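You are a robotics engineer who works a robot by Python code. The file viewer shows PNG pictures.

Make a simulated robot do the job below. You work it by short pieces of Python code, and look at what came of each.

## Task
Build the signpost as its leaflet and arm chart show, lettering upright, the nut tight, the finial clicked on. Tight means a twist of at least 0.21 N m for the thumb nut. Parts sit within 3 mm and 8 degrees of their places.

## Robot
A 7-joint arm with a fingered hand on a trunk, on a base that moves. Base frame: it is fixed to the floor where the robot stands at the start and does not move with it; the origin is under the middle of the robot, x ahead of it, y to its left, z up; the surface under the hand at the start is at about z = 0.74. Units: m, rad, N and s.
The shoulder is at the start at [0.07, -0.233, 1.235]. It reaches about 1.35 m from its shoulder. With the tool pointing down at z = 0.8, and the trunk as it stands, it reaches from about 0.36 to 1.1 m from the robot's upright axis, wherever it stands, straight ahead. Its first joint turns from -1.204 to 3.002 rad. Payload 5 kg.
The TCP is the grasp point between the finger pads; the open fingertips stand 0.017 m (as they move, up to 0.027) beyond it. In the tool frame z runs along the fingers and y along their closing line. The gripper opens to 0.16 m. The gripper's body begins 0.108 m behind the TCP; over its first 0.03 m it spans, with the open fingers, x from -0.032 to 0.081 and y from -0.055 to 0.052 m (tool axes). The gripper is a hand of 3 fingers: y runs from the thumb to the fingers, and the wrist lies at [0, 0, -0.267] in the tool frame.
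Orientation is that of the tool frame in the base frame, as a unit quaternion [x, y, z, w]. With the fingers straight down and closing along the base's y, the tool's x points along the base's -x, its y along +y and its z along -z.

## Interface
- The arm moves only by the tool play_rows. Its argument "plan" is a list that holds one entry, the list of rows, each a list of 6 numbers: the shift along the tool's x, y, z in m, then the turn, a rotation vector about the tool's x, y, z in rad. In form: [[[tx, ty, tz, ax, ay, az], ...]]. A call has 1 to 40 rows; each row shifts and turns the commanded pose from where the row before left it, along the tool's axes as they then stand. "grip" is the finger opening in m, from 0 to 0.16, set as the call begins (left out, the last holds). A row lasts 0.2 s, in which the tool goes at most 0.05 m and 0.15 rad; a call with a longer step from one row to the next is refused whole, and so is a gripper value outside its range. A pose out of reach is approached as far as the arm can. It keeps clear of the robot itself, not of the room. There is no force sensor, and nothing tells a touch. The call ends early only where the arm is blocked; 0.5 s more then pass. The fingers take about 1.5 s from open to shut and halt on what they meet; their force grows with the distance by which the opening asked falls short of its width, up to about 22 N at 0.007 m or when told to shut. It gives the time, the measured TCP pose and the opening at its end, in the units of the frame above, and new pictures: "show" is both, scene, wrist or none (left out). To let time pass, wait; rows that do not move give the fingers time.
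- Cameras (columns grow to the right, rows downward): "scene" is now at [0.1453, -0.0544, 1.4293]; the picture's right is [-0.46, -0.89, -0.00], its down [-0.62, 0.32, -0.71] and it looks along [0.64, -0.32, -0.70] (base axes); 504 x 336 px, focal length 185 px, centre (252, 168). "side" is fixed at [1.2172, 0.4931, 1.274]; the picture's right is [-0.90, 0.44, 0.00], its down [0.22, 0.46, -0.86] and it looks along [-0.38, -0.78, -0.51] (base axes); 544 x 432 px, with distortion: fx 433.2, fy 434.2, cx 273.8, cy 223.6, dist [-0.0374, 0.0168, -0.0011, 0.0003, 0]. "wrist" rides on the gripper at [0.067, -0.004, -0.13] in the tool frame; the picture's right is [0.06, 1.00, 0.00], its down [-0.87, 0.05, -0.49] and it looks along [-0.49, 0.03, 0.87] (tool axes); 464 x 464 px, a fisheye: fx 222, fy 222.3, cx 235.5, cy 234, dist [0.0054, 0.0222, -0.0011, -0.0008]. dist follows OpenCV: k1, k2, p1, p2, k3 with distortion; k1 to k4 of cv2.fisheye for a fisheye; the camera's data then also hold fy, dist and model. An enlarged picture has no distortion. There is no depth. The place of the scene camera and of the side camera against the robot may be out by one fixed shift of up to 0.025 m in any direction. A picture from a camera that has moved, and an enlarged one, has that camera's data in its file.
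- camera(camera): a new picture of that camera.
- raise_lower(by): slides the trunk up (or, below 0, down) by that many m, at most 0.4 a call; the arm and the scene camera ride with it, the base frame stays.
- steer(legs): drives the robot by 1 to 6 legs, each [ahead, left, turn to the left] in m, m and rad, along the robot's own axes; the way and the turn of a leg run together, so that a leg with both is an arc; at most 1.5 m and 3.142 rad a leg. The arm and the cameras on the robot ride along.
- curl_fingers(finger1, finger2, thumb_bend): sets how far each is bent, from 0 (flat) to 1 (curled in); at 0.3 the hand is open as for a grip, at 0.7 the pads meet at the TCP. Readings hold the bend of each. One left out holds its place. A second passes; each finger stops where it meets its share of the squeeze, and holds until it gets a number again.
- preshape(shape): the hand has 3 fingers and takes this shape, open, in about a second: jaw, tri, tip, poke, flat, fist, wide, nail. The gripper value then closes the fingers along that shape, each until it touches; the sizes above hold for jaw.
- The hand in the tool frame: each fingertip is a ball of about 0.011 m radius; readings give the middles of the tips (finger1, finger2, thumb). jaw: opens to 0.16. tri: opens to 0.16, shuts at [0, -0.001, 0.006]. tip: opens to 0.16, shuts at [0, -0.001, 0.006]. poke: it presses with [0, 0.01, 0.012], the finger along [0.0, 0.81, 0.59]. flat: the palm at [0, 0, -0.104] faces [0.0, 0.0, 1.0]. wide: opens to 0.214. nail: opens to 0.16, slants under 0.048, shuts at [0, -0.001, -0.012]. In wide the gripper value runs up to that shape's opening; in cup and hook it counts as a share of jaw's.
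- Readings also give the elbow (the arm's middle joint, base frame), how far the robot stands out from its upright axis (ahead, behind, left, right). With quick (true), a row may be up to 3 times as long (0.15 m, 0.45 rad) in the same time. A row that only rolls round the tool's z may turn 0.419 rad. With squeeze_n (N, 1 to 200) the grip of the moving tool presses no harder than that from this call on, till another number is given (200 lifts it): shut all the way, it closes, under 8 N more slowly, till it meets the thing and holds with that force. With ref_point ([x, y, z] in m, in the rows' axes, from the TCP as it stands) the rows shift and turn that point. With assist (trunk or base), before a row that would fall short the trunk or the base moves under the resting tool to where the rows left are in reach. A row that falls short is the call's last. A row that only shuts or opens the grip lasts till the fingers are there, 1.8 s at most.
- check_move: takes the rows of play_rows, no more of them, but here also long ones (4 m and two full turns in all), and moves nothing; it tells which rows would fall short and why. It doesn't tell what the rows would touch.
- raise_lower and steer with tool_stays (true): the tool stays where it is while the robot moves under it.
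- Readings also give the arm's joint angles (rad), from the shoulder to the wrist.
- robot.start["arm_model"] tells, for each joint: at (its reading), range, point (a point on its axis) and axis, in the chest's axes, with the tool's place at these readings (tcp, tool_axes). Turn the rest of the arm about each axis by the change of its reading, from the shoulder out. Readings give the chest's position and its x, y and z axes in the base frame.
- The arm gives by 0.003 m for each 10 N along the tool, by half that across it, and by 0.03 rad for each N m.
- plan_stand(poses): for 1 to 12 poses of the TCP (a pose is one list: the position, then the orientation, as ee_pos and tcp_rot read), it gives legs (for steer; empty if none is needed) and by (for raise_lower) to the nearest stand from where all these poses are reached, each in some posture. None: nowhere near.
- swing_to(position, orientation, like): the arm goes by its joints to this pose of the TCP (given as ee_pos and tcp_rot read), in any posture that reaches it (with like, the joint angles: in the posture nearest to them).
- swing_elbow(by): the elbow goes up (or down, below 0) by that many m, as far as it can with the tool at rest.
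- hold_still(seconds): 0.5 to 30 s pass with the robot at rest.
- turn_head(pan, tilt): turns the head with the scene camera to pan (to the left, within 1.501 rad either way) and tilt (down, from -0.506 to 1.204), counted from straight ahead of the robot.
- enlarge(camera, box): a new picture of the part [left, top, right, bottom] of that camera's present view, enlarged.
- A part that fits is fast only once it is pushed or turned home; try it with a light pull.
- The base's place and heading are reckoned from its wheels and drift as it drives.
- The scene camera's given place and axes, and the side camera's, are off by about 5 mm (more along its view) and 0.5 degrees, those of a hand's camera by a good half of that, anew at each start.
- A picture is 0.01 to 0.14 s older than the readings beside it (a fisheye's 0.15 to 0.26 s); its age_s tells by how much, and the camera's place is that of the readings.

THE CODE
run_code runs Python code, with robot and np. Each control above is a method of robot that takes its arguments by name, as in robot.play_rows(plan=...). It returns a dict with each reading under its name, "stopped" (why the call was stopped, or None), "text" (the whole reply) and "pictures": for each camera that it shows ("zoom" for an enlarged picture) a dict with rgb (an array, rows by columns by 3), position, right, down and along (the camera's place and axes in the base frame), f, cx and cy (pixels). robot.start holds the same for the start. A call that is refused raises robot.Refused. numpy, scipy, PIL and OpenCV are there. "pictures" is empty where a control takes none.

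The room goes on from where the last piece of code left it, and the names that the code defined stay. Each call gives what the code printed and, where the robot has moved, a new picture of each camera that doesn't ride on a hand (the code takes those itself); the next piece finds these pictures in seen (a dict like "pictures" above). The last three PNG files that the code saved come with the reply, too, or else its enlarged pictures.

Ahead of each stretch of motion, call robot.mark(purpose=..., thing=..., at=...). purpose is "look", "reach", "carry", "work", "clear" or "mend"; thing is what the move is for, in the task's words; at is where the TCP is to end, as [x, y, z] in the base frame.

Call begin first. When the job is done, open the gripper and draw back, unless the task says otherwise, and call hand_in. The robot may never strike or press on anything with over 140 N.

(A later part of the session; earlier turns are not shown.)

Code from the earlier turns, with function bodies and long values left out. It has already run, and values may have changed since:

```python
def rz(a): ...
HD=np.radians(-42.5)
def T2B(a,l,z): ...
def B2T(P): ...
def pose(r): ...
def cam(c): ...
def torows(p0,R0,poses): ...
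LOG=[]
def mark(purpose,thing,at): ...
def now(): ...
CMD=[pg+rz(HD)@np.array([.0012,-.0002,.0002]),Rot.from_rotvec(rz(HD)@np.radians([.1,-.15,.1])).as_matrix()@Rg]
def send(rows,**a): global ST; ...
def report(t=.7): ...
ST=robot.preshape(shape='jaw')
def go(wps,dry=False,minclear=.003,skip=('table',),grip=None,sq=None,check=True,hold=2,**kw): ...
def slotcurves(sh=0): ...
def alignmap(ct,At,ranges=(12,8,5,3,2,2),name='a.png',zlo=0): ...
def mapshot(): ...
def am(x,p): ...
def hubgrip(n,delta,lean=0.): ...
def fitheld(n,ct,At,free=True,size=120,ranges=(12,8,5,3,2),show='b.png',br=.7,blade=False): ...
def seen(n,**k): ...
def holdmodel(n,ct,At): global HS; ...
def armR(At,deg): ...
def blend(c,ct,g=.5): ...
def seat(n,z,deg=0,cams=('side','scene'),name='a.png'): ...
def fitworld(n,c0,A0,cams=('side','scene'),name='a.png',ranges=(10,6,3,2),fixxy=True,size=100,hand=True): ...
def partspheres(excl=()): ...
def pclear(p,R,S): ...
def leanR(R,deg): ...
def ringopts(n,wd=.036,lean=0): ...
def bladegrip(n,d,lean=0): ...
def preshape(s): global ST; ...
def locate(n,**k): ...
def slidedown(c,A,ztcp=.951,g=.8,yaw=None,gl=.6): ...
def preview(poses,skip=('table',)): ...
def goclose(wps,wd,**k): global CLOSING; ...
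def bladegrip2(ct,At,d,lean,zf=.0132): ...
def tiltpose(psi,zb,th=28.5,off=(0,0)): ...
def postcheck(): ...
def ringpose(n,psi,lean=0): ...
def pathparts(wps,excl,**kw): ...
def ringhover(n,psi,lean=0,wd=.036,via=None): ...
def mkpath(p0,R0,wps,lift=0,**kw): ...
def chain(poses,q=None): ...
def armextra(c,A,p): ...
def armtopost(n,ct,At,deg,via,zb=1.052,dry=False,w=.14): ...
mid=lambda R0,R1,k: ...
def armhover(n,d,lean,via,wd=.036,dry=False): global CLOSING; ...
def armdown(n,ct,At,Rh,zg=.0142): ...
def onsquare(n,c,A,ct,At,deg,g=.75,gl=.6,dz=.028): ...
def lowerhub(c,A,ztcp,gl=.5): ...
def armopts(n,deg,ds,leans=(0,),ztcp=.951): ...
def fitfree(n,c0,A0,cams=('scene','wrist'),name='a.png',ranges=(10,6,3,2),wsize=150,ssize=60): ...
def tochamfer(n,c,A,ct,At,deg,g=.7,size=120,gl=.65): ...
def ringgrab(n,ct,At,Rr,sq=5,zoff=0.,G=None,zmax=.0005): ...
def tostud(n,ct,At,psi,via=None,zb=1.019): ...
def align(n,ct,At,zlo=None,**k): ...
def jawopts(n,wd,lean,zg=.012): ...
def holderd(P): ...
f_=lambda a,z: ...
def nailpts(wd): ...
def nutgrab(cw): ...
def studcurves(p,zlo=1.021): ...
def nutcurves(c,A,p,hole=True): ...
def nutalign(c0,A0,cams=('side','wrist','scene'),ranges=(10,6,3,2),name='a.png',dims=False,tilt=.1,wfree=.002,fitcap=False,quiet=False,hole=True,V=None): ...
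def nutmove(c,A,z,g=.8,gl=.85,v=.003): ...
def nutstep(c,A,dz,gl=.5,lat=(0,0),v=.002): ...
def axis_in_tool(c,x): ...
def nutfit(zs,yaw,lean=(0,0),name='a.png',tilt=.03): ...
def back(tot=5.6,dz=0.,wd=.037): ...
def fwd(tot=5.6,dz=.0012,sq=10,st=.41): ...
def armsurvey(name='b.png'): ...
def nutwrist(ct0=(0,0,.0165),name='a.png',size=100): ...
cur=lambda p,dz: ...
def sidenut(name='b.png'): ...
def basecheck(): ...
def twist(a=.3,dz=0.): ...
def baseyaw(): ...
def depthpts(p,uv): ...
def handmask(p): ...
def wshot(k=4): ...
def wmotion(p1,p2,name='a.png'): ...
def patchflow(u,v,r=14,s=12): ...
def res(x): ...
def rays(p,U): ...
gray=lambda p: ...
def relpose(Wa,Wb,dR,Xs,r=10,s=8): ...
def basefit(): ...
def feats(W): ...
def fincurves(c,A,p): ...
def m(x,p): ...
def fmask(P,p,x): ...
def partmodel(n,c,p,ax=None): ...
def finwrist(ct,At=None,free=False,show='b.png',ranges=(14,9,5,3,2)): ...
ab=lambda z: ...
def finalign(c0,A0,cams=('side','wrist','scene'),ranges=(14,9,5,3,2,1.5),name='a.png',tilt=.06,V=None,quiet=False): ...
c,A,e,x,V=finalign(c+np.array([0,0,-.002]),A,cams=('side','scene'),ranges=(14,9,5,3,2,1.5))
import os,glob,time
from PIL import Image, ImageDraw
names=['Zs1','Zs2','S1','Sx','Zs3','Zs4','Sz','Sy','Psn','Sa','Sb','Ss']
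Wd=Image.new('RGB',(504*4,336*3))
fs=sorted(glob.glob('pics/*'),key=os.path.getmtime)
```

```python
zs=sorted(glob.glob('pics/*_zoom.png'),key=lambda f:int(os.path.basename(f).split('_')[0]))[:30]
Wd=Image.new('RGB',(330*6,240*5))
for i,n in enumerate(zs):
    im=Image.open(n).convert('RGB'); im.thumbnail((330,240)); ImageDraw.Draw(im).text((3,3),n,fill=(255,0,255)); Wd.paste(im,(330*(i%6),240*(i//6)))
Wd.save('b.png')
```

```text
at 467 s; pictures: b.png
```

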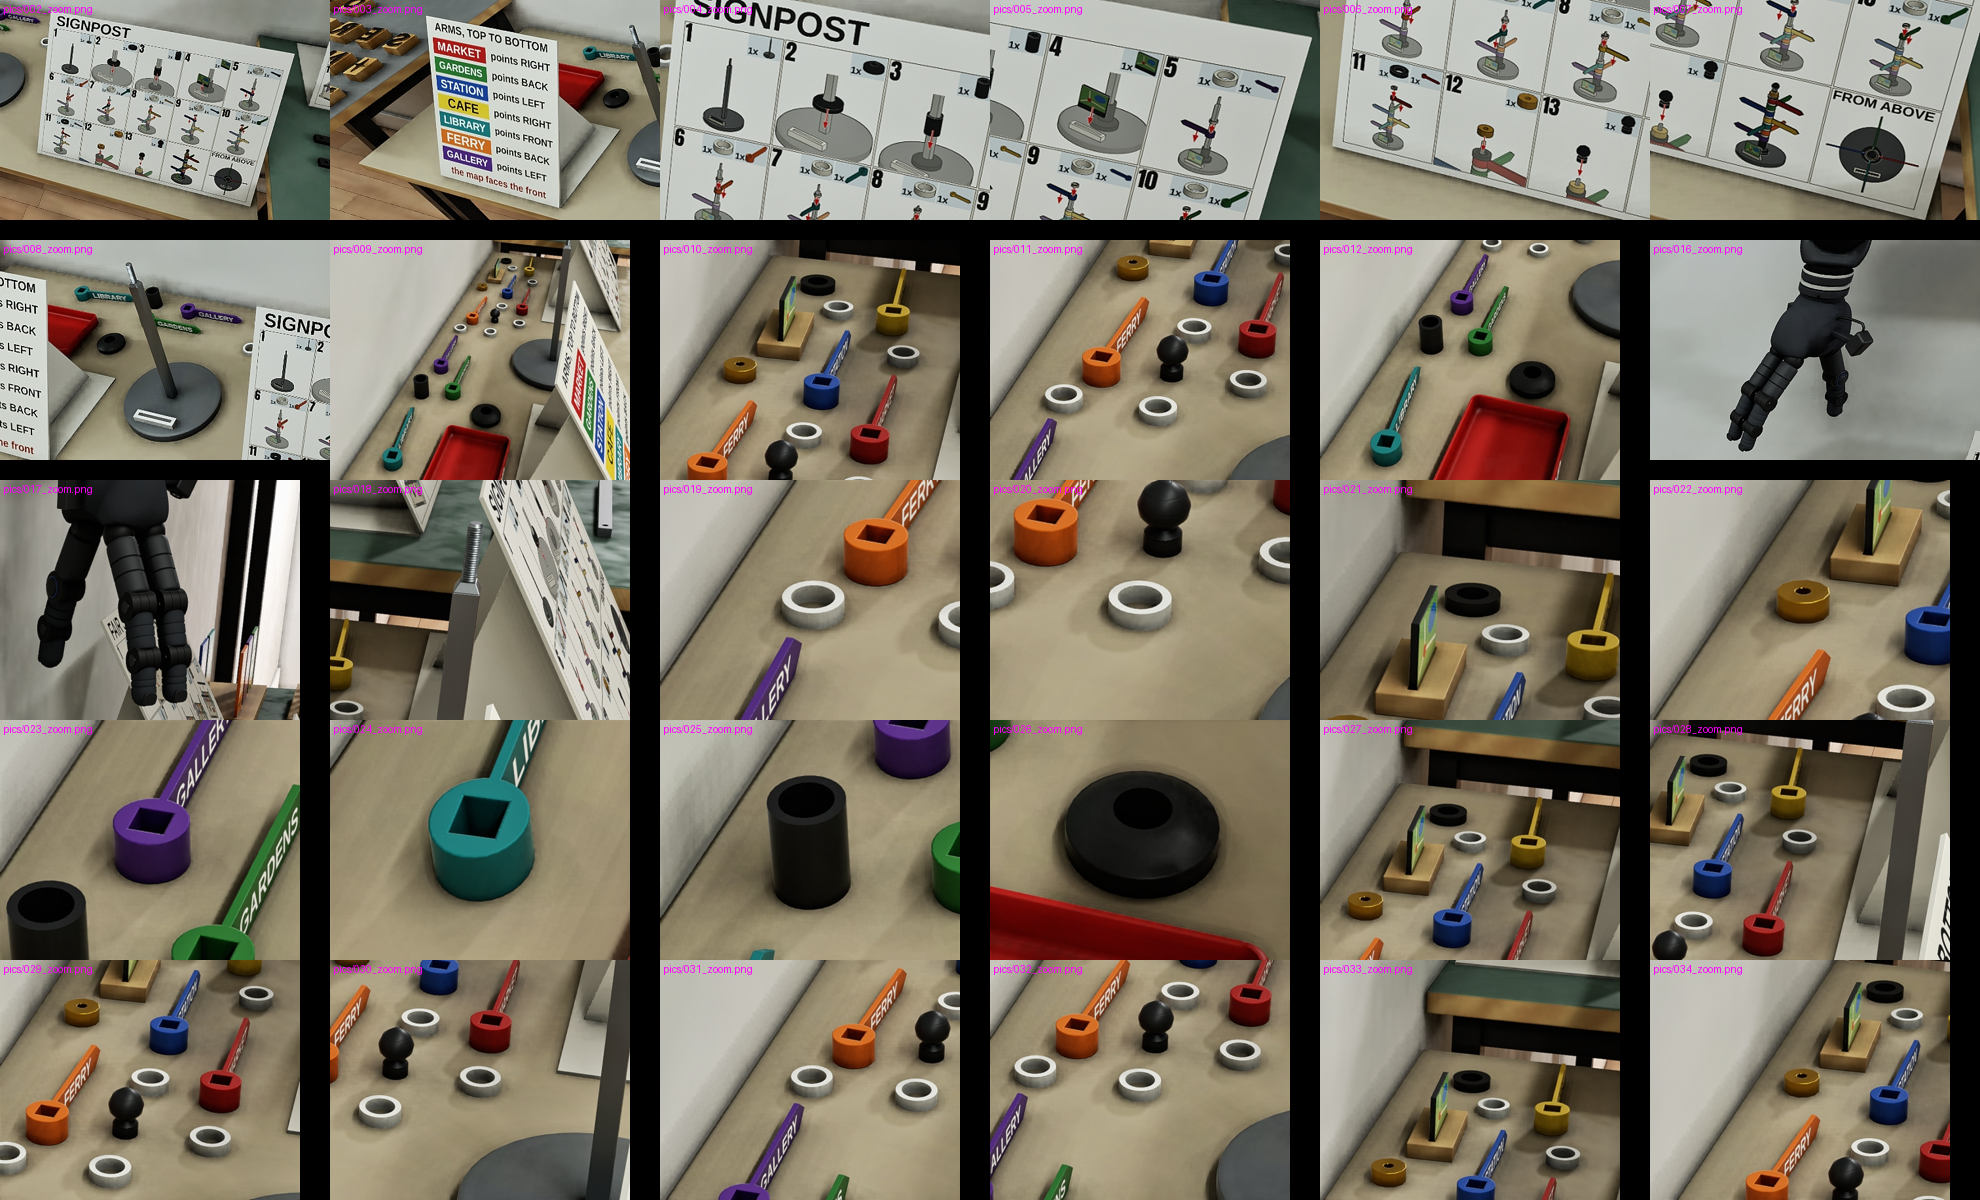

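```python
i6=Image.open('pics/006_zoom.png').convert('RGB'); i7=Image.open('pics/007_zoom.png').convert('RGB'); print(i7.size)
Wd=Image.new('RGB',(1900,1000))
Wd.paste(i6.crop((170,130,504,336)).resize((1002,618),Image.LANCZOS),(0,0))
Wd.paste(i7.crop((120,105,230,265)).resize((660,960),Image.BICUBIC),(1100,0))
Wd.save('b.png')
```

```text
(504, 336)
at 467 s; pictures: b.png
```

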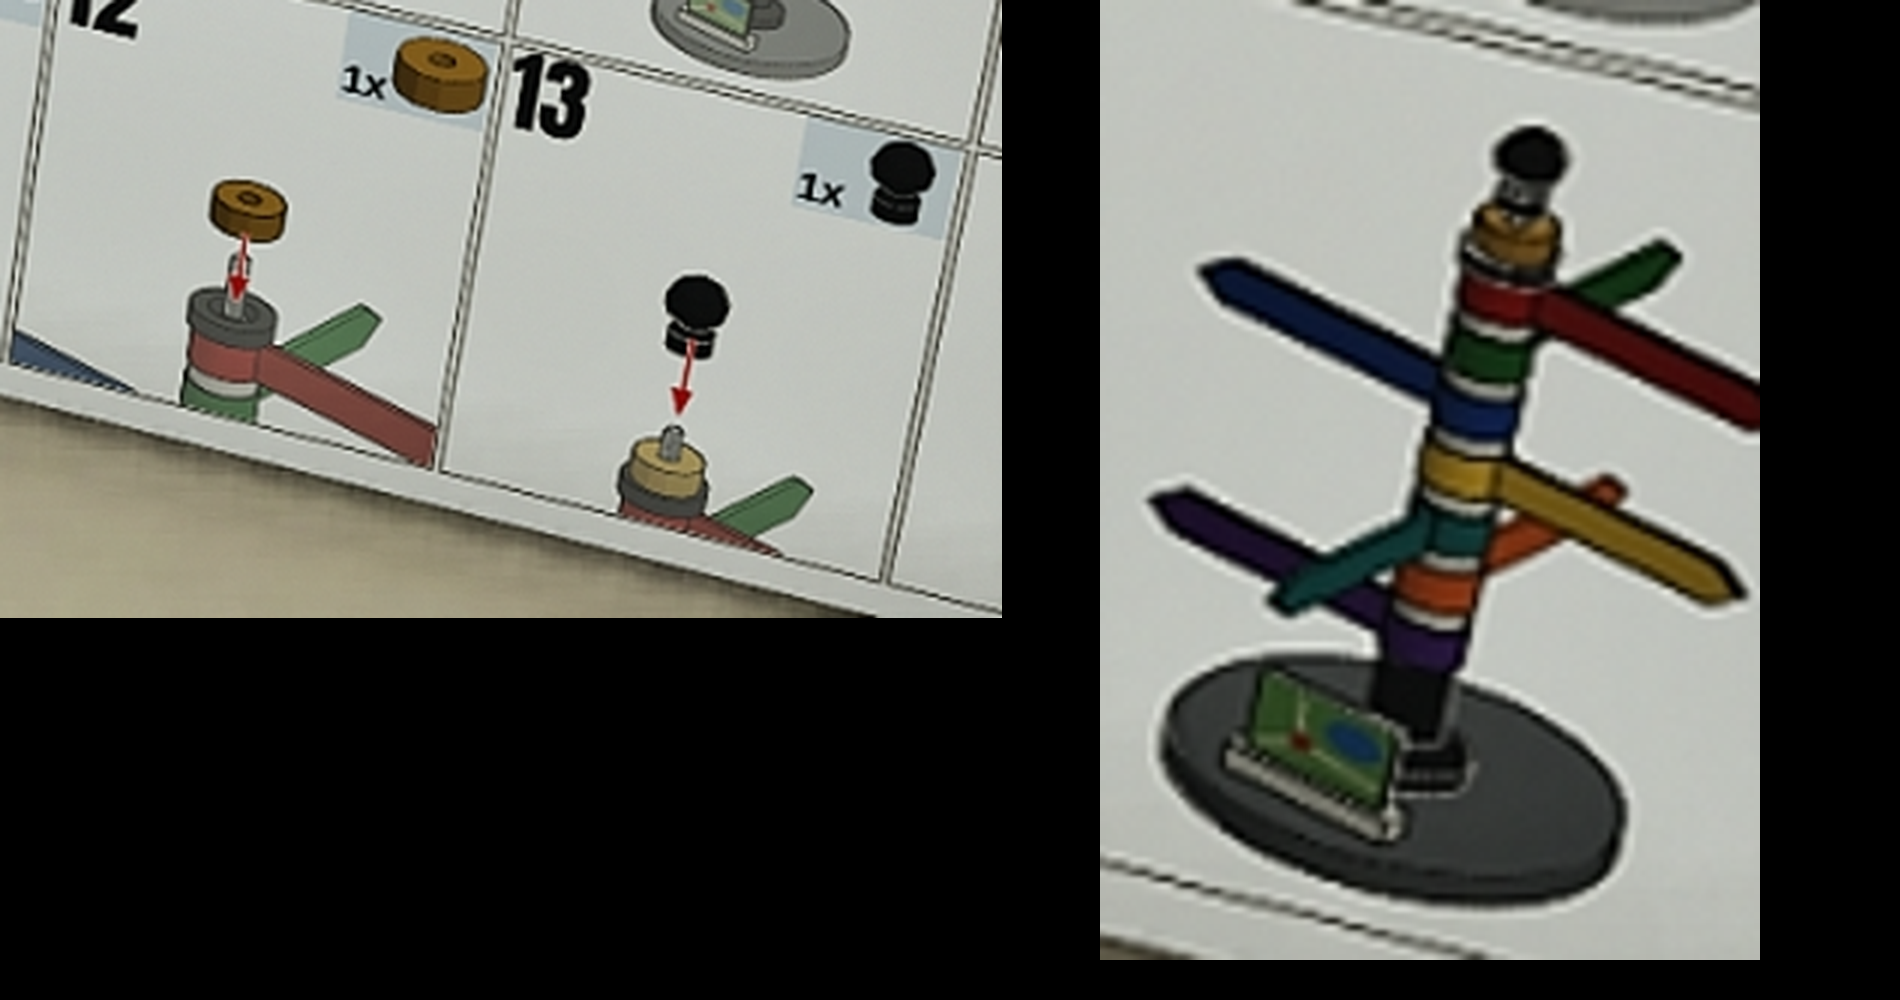

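```python
go([(CMD[0]+np.array([0,0,-.0035]),CMD[1])],v=.002,w=.025,ease=0,rnd=0,skip=('table','post'),hold=0)
c,A,e,x,V=finalign(c,A,cams=('side','scene'),ranges=(14,9,5,3,2,1.5))
print(np.round(np.array(ST['fingertips'])*1000,1).tolist())
```

```text
rows 2 clear (0.11, 'chart', array([-0.001,  0.002,  1.056])) margin 0.32
t 467.9 cmd [-0.0015  0.0016  1.0546] grip 0.0168 q [ 0.37  2.26 -0.63  2.03 -1.15  0.48  2.35] read-cmd [-2.  -2.6 11.9] [-1.6 -1.9 11.3] deg [-0.04  0.24 -0.12]
finial a,l mm [-0.28 -0.16] z 1.0362 lean [0.4 1.2] e 0.32 sh w,sc,si [[-0.0, 0.0, -0.0], [-0.3, -0.8, 0.1], [-0.5, 0.1, 0.2]] in tool [ 0.2  3.7 30.1] cmd-z 18.3
[[15.4, 14.8, 6.3], [-14.3, 18.6, 4.9], [-0.8, -18.1, 3.7]]
at 468 s; pictures: scene, side, a.png
```

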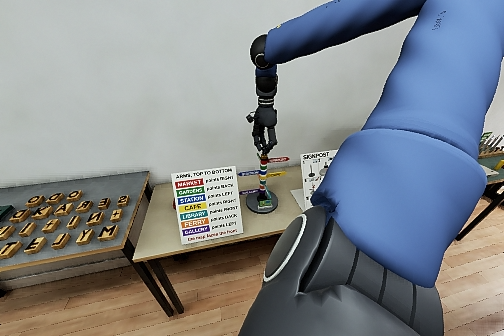

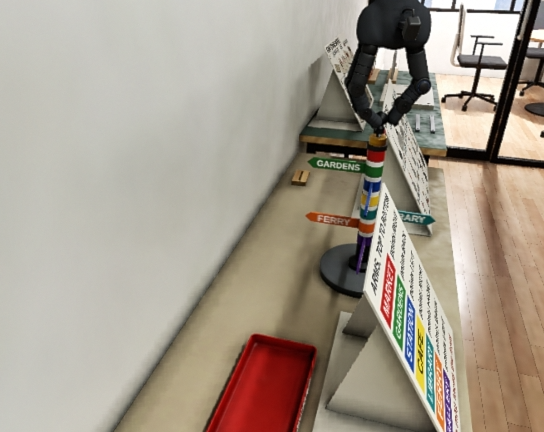

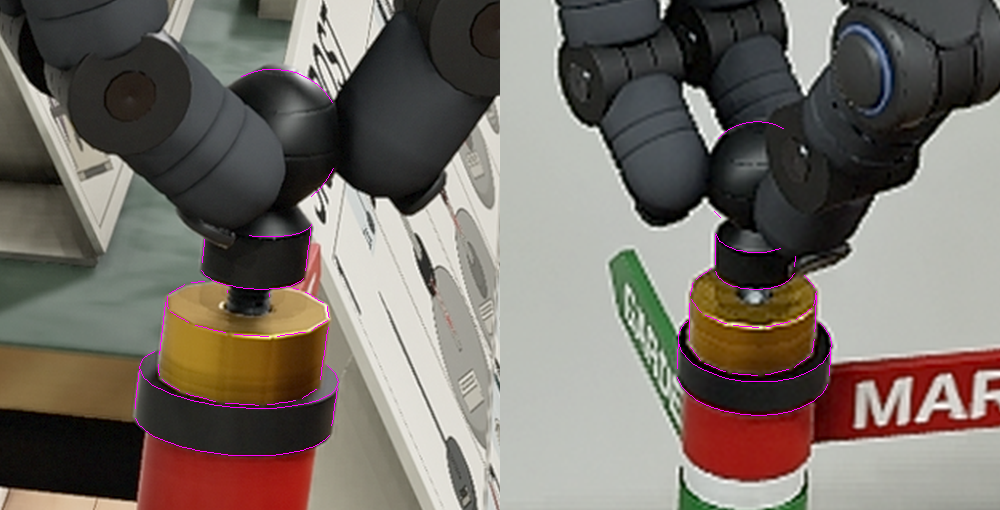

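```python
mark('work','finial',CMD[0]+np.array([0,0,.0113]))
go([(CMD[0]+np.array([0,0,.0075]),CMD[1])],v=.003,w=.025,ease=0,rnd=0,skip=('table','post'),hold=0,grip=0.,sq=3)
c,A,e,x,V=finalign(c,A,cams=('side','scene'),ranges=(9,5,3,2,1.5),name='b.png')
print(np.round(np.array(ST['fingertips'])*1000,1).tolist())
go([(CMD[0]+np.array([0,0,.0036]),CMD[1])],v=.0018,w=.025,ease=0,rnd=0,skip=('table','post'),hold=0)
c,A,e,x,V=finalign(c+np.array([0,0,.001]),A,cams=('side','scene'),ranges=(14,9,5,3,2,1.5))
print(np.round(np.array(ST['fingertips'])*1000,1).tolist())
```

```text
rows 3 clear (0.111, 'chart', array([-0.001,  0.002,  1.057])) margin 0.31
t 469.0 cmd [-0.0015  0.0016  1.0621] grip 0.0154 q [ 0.37  2.26 -0.62  2.03 -1.16  0.49  2.35] read-cmd [-1.2 -3.4  6. ] [-1.4 -3.7  4.9] deg [-0.07  0.34 -0.16]
finial a,l mm [-0.26 -0.09] z 1.0363 lean [0.1 1.5] e 0.31 sh w,sc,si [[-0.0, -0.0, 0.0], [-0.2, -0.5, 0.0], [-0.5, 0.1, 0.2]] in tool [ 1.4  3.3 31.7] cmd-z 25.8
[[15.5, 15.6, 7.1], [-15.3, 18.5, 6.7], [-0.1, -20.1, 5.1]]
rows 3 clear (0.113, 'chart', array([-0.001,  0.002,  1.063])) margin 0.31
t 469.8 cmd [-0.0015  0.0016  1.0657] grip 0.0156 q [ 0.37  2.26 -0.62  2.03 -1.16  0.49  2.35] read-cmd [-1.8 -2.8  2.7] [-0.7 -1.6  3.5] deg [-0.1   0.44 -0.11]
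finial a,l mm [-0.24 -0.11] z 1.0363 lean [0.4 1.2] e 0.31 sh w,sc,si [[-0.0, 0.0, 0.0], [-0.2, -0.6, -0.0], [-0.6, 0.1, 0.2]] in tool [ 0.6  3.8 32. ] cmd-z 29.4
[[14.3, 16.0, 6.5], [-15.3, 18.5, 6.7], [-0.1, -20.1, 5.1]]
at 470 s; pictures: scene, side, b.png, a.png
```

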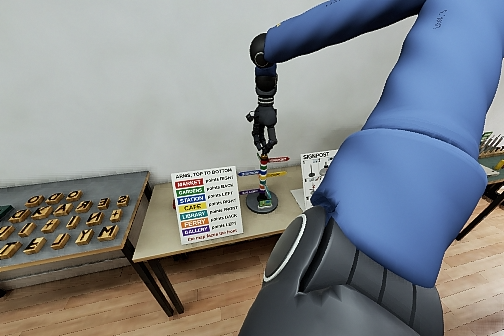

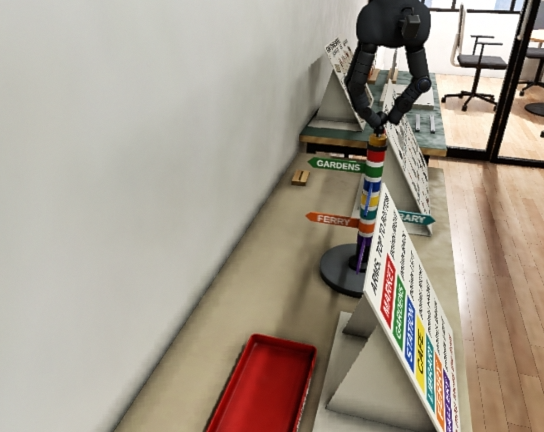

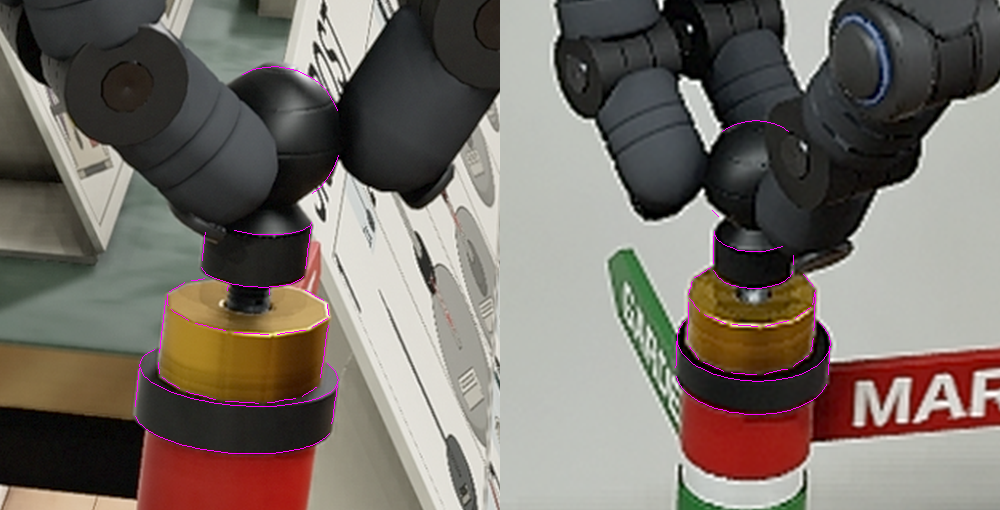

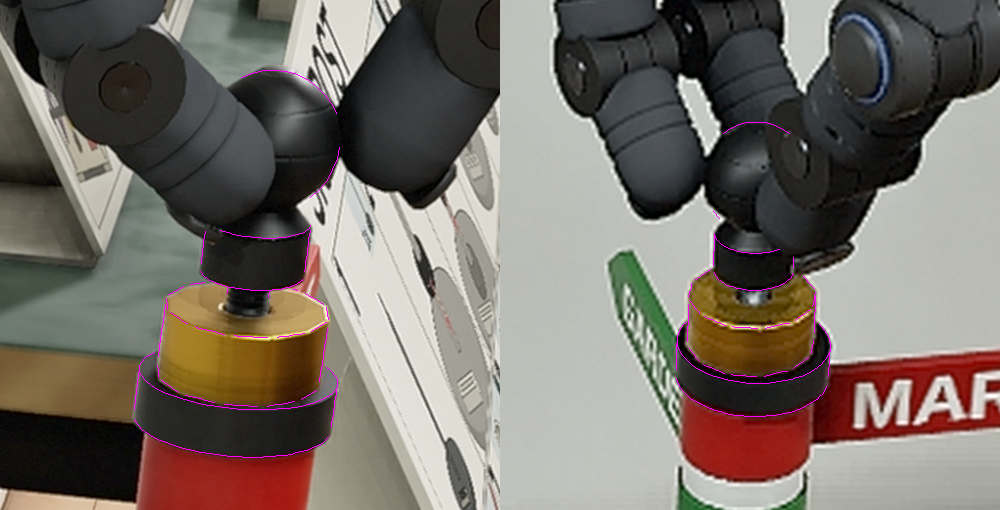

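```python
pa,Ra=now()
go([(CMD[0]+np.array([0,0,.0025]),CMD[1])],v=.0018,w=.025,ease=0,rnd=0,skip=('table','post'),hold=0)
pb_,Rb=now(); print('rise',((pb_-pa)*1000).round(1))
c,A,e,x,V=finalign(c+np.array([0,0,.001]),A,cams=('side','scene'),ranges=(14,9,5,3,2,1.5))
print(np.round(np.array(ST['fingertips'])*1000,1).tolist())
for L in LOG[-10:]: print(B2T(L[0]).round(4),((L[3]-L[0])@rz(HD)*1000).round(1),((pose(L[2])[0]-L[0])@rz(HD)*1000).round(1))
```

```text
rows 2 clear (0.115, 'chart', array([-0.001,  0.002,  1.067])) margin 0.31
t 470.5 cmd [-0.0015  0.0016  1.0682] grip 0.0156 q [ 0.37  2.26 -0.61  2.03 -1.16  0.5   2.35] read-cmd [-0.7 -1.1  4.3] [ 0.3 -1.3  5.1] deg [-0.06  0.21 -0.12]
rise [1.9 0.5 4.1]
finial a,l mm [-0.24 -0.33] z 1.0362 lean [0.4 1.1] e 0.3 sh w,sc,si [[-0.0, -0.0, -0.0], [-0.2, -0.6, 0.1], [-0.5, 0.1, 0.2]] in tool [-0.8  2.1 36.3] cmd-z 32.0
[[14.3, 16.0, 6.5], [-14.3, 17.7, 6.0], [-0.3, -18.7, 4.2]]
[-0.0004  0.0014  1.0781] [-1.1 -2.1  6.1] [-0.7 -1.8  6.5]
[-0.0017  0.0001  1.0721] [-1.7 -3.9  3.4] [-1.1 -2.4  3.7]
[-0.0014  0.001   1.0709] [-2.3 -3.6  4.4] [-0.9 -2.1  5. ]
[-0.0014  0.0017  1.0691] [-1.1 -2.7  5. ] [-0.9 -3.1  4.9]
[-0.0016  0.0017  1.0631] [-1.5 -2.6  6. ] [-1.1 -1.8  5.7]
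[-0.0015  0.0016  1.0581] [-2.  -1.9  9.3] [-0.8 -1.9  8.9]
[-0.0015  0.0016  1.0546] [-2.  -2.6 11.9] [-1.6 -1.9 11.3]
[-0.0015  0.0016  1.0621] [-1.2 -3.4  6. ] [-1.4 -3.7  4.9]
[-0.0015  0.0016  1.0657] [-1.8 -2.8  2.7] [-0.7 -1.6  3.5]
[-0.0015  0.0016  1.0682] [-0.7 -1.1  4.3] [ 0.3 -1.3  5.1]
at 471 s; pictures: scene, side, a.png
```

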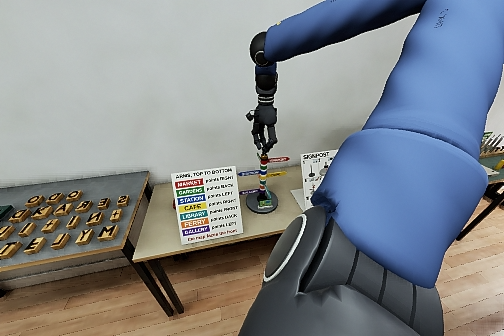

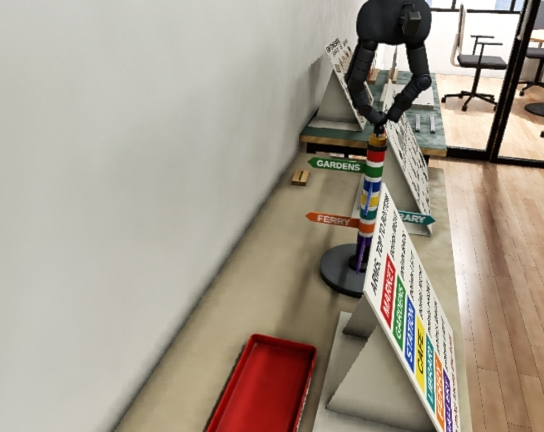

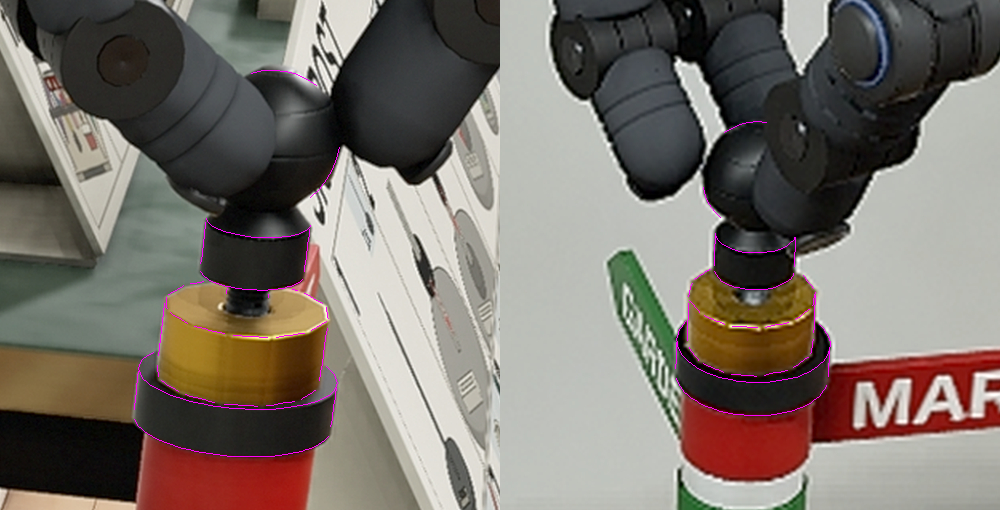

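```python
mark('work','finial',CMD[0]+np.array([0,0,-.012]))
go([(CMD[0]+np.array([0,0,-.012]),CMD[1])],v=.002,w=.025,ease=0,rnd=0,skip=('table','post'),hold=0,grip=0.,sq=200)
c,A,e,x,V=finalign(c,A,cams=('side','scene'),ranges=(14,9,5,3,2,1.5))
print(np.round(np.array(ST['fingertips'])*1000,1).tolist())
```

```text
rows 7 clear (0.11, 'chart', array([-0.001,  0.002,  1.056])) margin 0.31
t 472.2 cmd [-0.0015  0.0016  1.0562] grip 0.0156 q [ 0.38  2.26 -0.62  2.03 -1.16  0.49  2.35] read-cmd [-3.1 -2.7 13.6] [-1.3 -2.3 14.9] deg [-0.02 -0.02 -0.13]
finial a,l mm [-0.26 -0.28] z 1.0362 lean [0.6 1. ] e 0.3 sh w,sc,si [[-0.0, -0.0, 0.0], [-0.2, -0.5, 0.0], [-0.5, 0.1, 0.2]] in tool [ 0.   4.7 33.6] cmd-z 20.0
[[15.3, 13.6, 4.9], [-15.2, 16.4, 5.5], [0.2, -15.9, 3.6]]
at 472 s; pictures: scene, side, a.png
```

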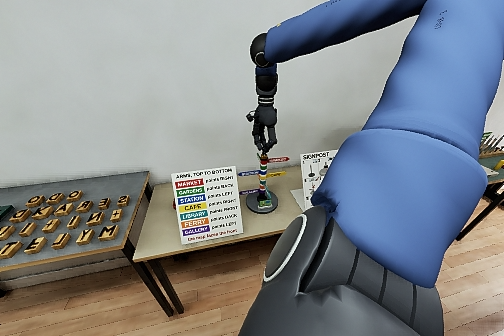

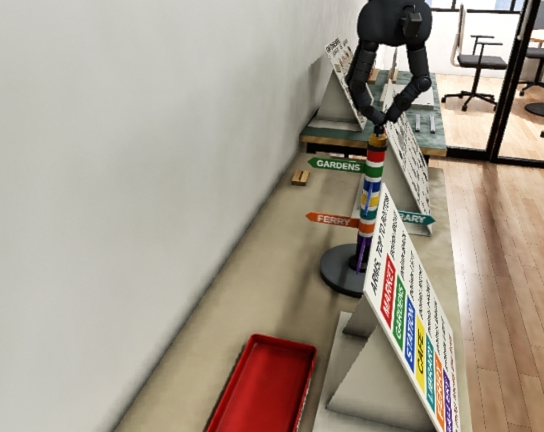

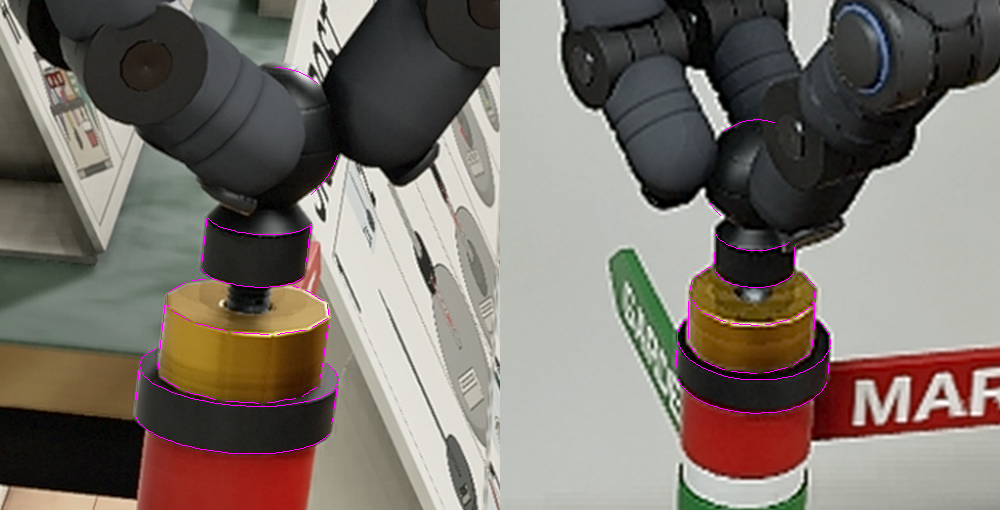

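```python
pend=T2B(-.10,-.06,1.18)
mark('clear','finial',pend)
wp=[(T2B(-.0015,.0016,1.115),CMD[1].copy()),(pend,CMD[1].copy())]
go(wp,dry=True,skip=('table','post'),v=.03)
```

```text
rows 10 clear (0.113, 'chart', array([-0.001,  0.002,  1.062])) margin 0.08
at 472 s; pictures: scene, side
```

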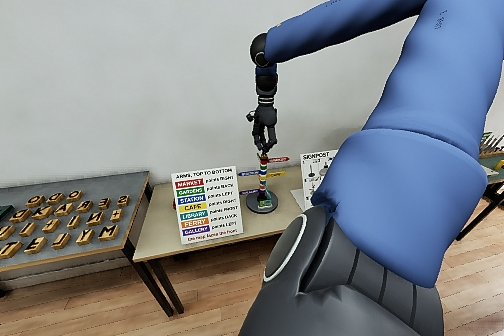

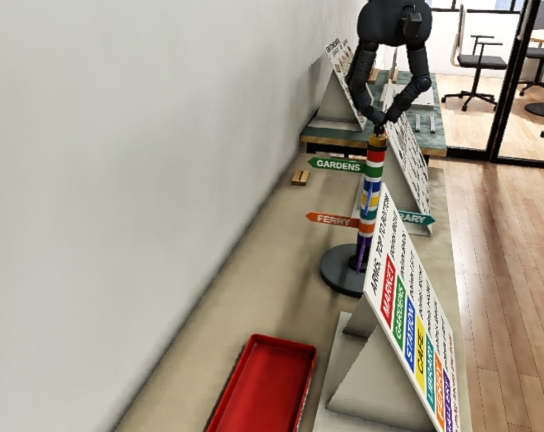

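```python
pend=T2B(-.08,-.06,1.165)
mark('clear','finial',pend)
Rk=CMD[1].copy(); p0=CMD[0].copy()
up=lambda d:(Rk.T@np.array([0,0,d])).tolist()+[0.,0.,0.]
send([up(.004),up(.004)])
poses=[(CMD[0]+[0,0,d],Rk) for d in (.001,.003,.007)]
poses+=mkpath(poses[-1][0],Rk,[(p0+[0,0,.062],Rk),(pend,Rk)],v=.025)
rows=torows(CMD[0],CMD[1],poses); print(preview(poses,('table','post')),robot.check_move(plan=[rows])['text'][:100]); print([B2T(p).round(3).tolist() for p,_ in poses])
send(rows,grip=.08); report()
```

```text
rows 13 clear (0.114, 'chart', array([-0.001,  0.002,  1.065])) margin 0.11
0.114 every row is in reach
fingertips at the last pose, as now bent (base frame): [[0.658, -0.065, 1.165]
[[-0.001, 0.002, 1.065], [-0.001, 0.002, 1.067], [-0.001, 0.002, 1.071], [-0.001, 0.002, 1.076], [-0.002, 0.001, 1.091], [-0.005, -0.001, 1.112], [-0.016, -0.01, 1.127], [-0.031, -0.022, 1.136], [-0.046, -0.034, 1.145], [-0.061, -0.045, 1.154], [-0.072, -0.053, 1.16], [-0.078, -0.058, 1.164], [-0.08, -0.06, 1.165]]
t 476.4 cmd [-0.08  -0.06   1.165] grip 0.0793 q [ 0.54  2.47 -0.68  2.1  -1.22  0.65  2.24] read-cmd [ 0.5 -2.   5.1] [ 0.9 -1.7  5.2] deg [ 0.01  0.28 -0.1 ]
at 476 s; pictures: scene, side
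```

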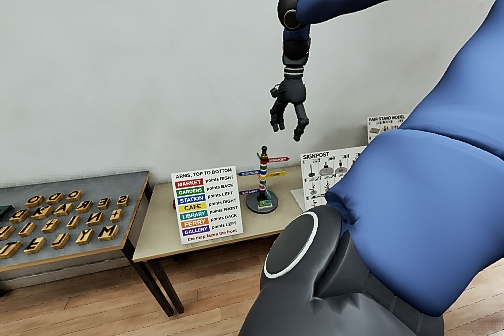

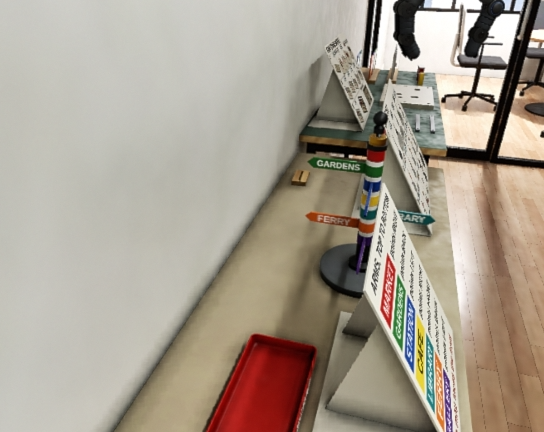

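```python
c,A,e,x,V=finalign(c,A,cams=('side','scene'),ranges=(9,5,3,2,1.5))
armsurvey()
try: baseyaw()
except Exception as ex: print(ex)
ims=[]
def zz(cn,box): return Image.fromarray(np.asarray(robot.enlarge(camera=cn,box=box)['pictures']['zoom']['rgb']).astype(np.uint8))
Wd=Image.new('RGB',(2000,1250))
Wd.paste(zz('scene',[170,135,305,225]).resize((1000,667),Image.LANCZOS),(0,0))
Wd.paste(zz('side',[250,100,500,300]).resize((834,667),Image.LANCZOS),(1000,0))
Wd.paste(zz('scene',[221,168,305,224]).resize((870,580),Image.LANCZOS),(0,670))
Wd.paste(Image.fromarray(np.asarray(cam('wrist')['rgb']).astype(np.uint8)).resize((580,580),Image.LANCZOS),(1000,670))
Wd.save('b.png')
```

```text
finial a,l mm [-0.22 -0.31] z 1.036 lean [-0.1  0.7] e 0.32 sh w,sc,si [[-0.0, -0.0, -0.0], [-0.3, -0.6, 0.2], [-0.5, 0.0, 0.3]] in tool [ 36.2  96.4 132.2] cmd-z 129.0
purple at [-0.0008 -0.0004  0.8145] lean [ 0.5 -0.4] yaw 89.7 e 0.38
orange at [-0.0007 -0.001   0.8433] lean [ 0.1 -0.4] yaw -0.6 e 0.43
teal at [-0.0005 -0.0009  0.8724] lean [-0.4  0.3] yaw 180.0 e 0.42
yellow at [-0.0001 -0.0002  0.9013] lean [-1.1 -0.6] yaw -90.0 e 0.44
blue at [-0.0007 -0.0006  0.9307] lean [ 0.5 -0.1] yaw 90.0 e 0.39
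green at [-0.0008 -0.0004  0.9592] lean [ 0.9 -0.8] yaw -0.5 e 0.44
red at [-0.0001 -0.0008  0.9878] lean [-1.2 -0. ] yaw -92.8 e 0.49
at 476 s; pictures: a.png, c.png, b.png
```

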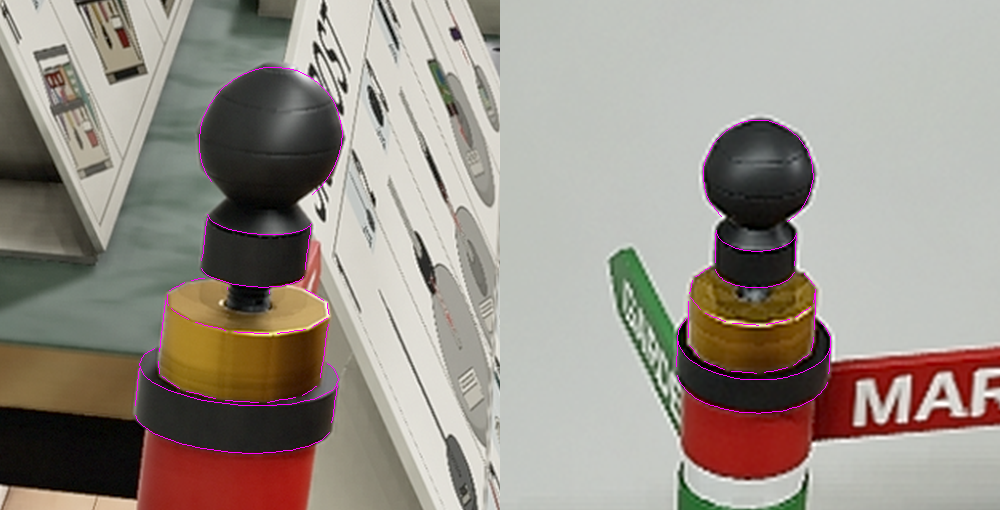

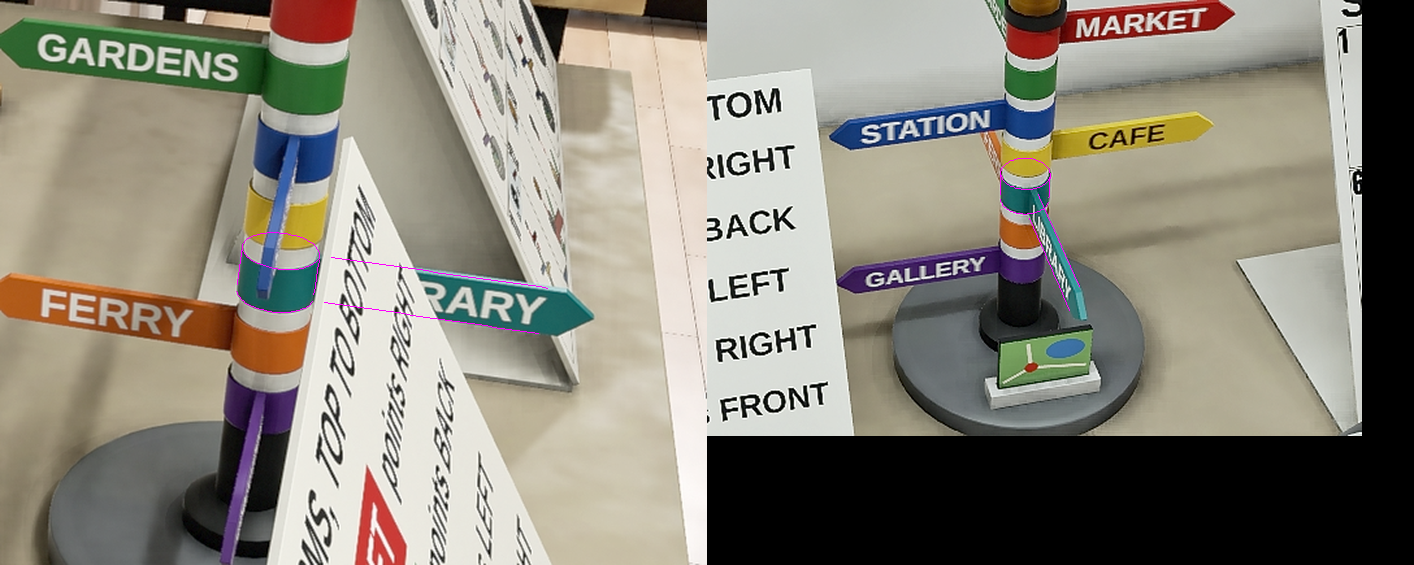

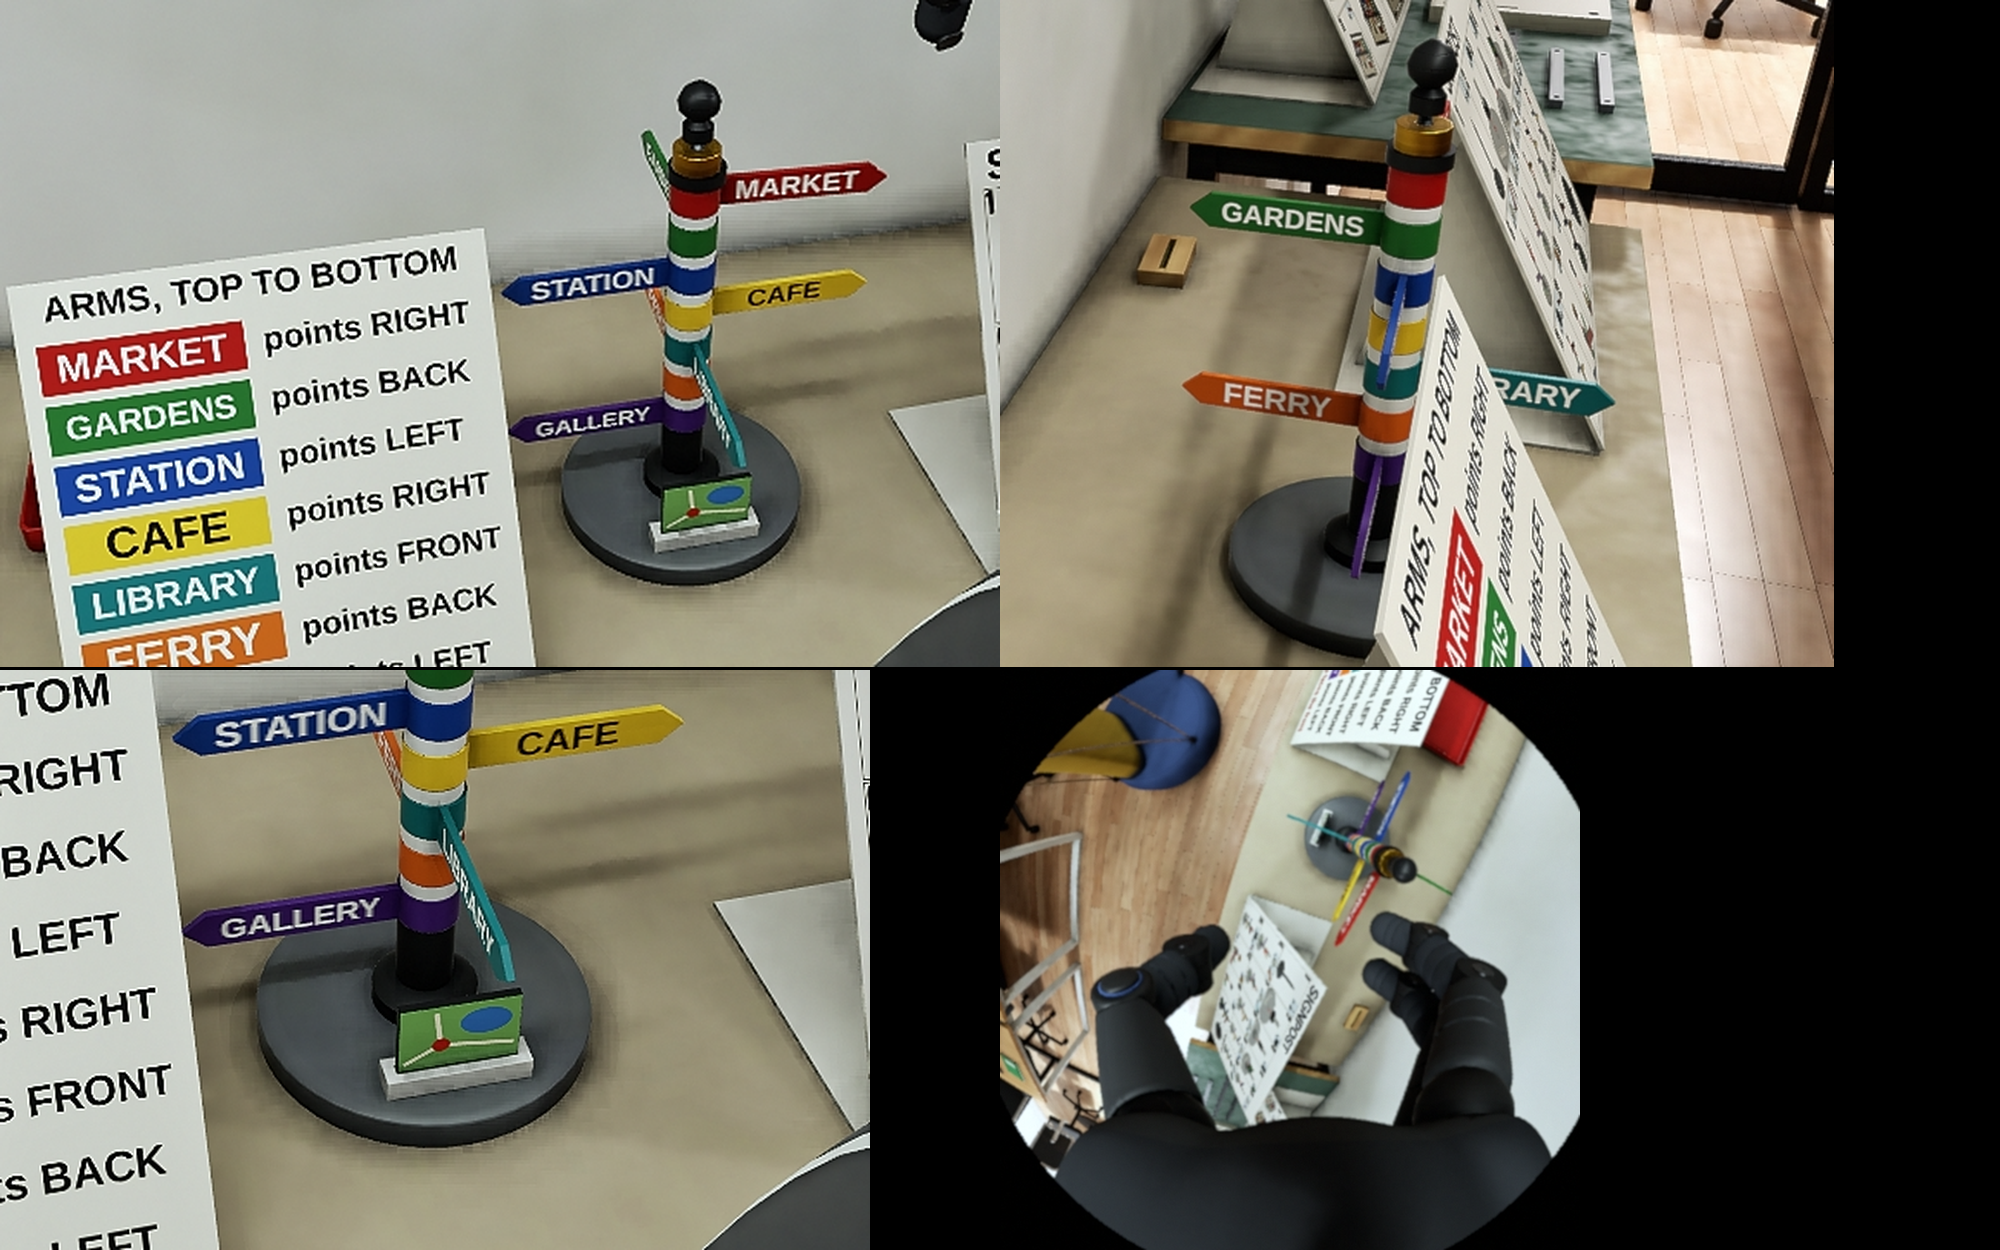

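Request:
hand_in()

```text
Handed in.
```

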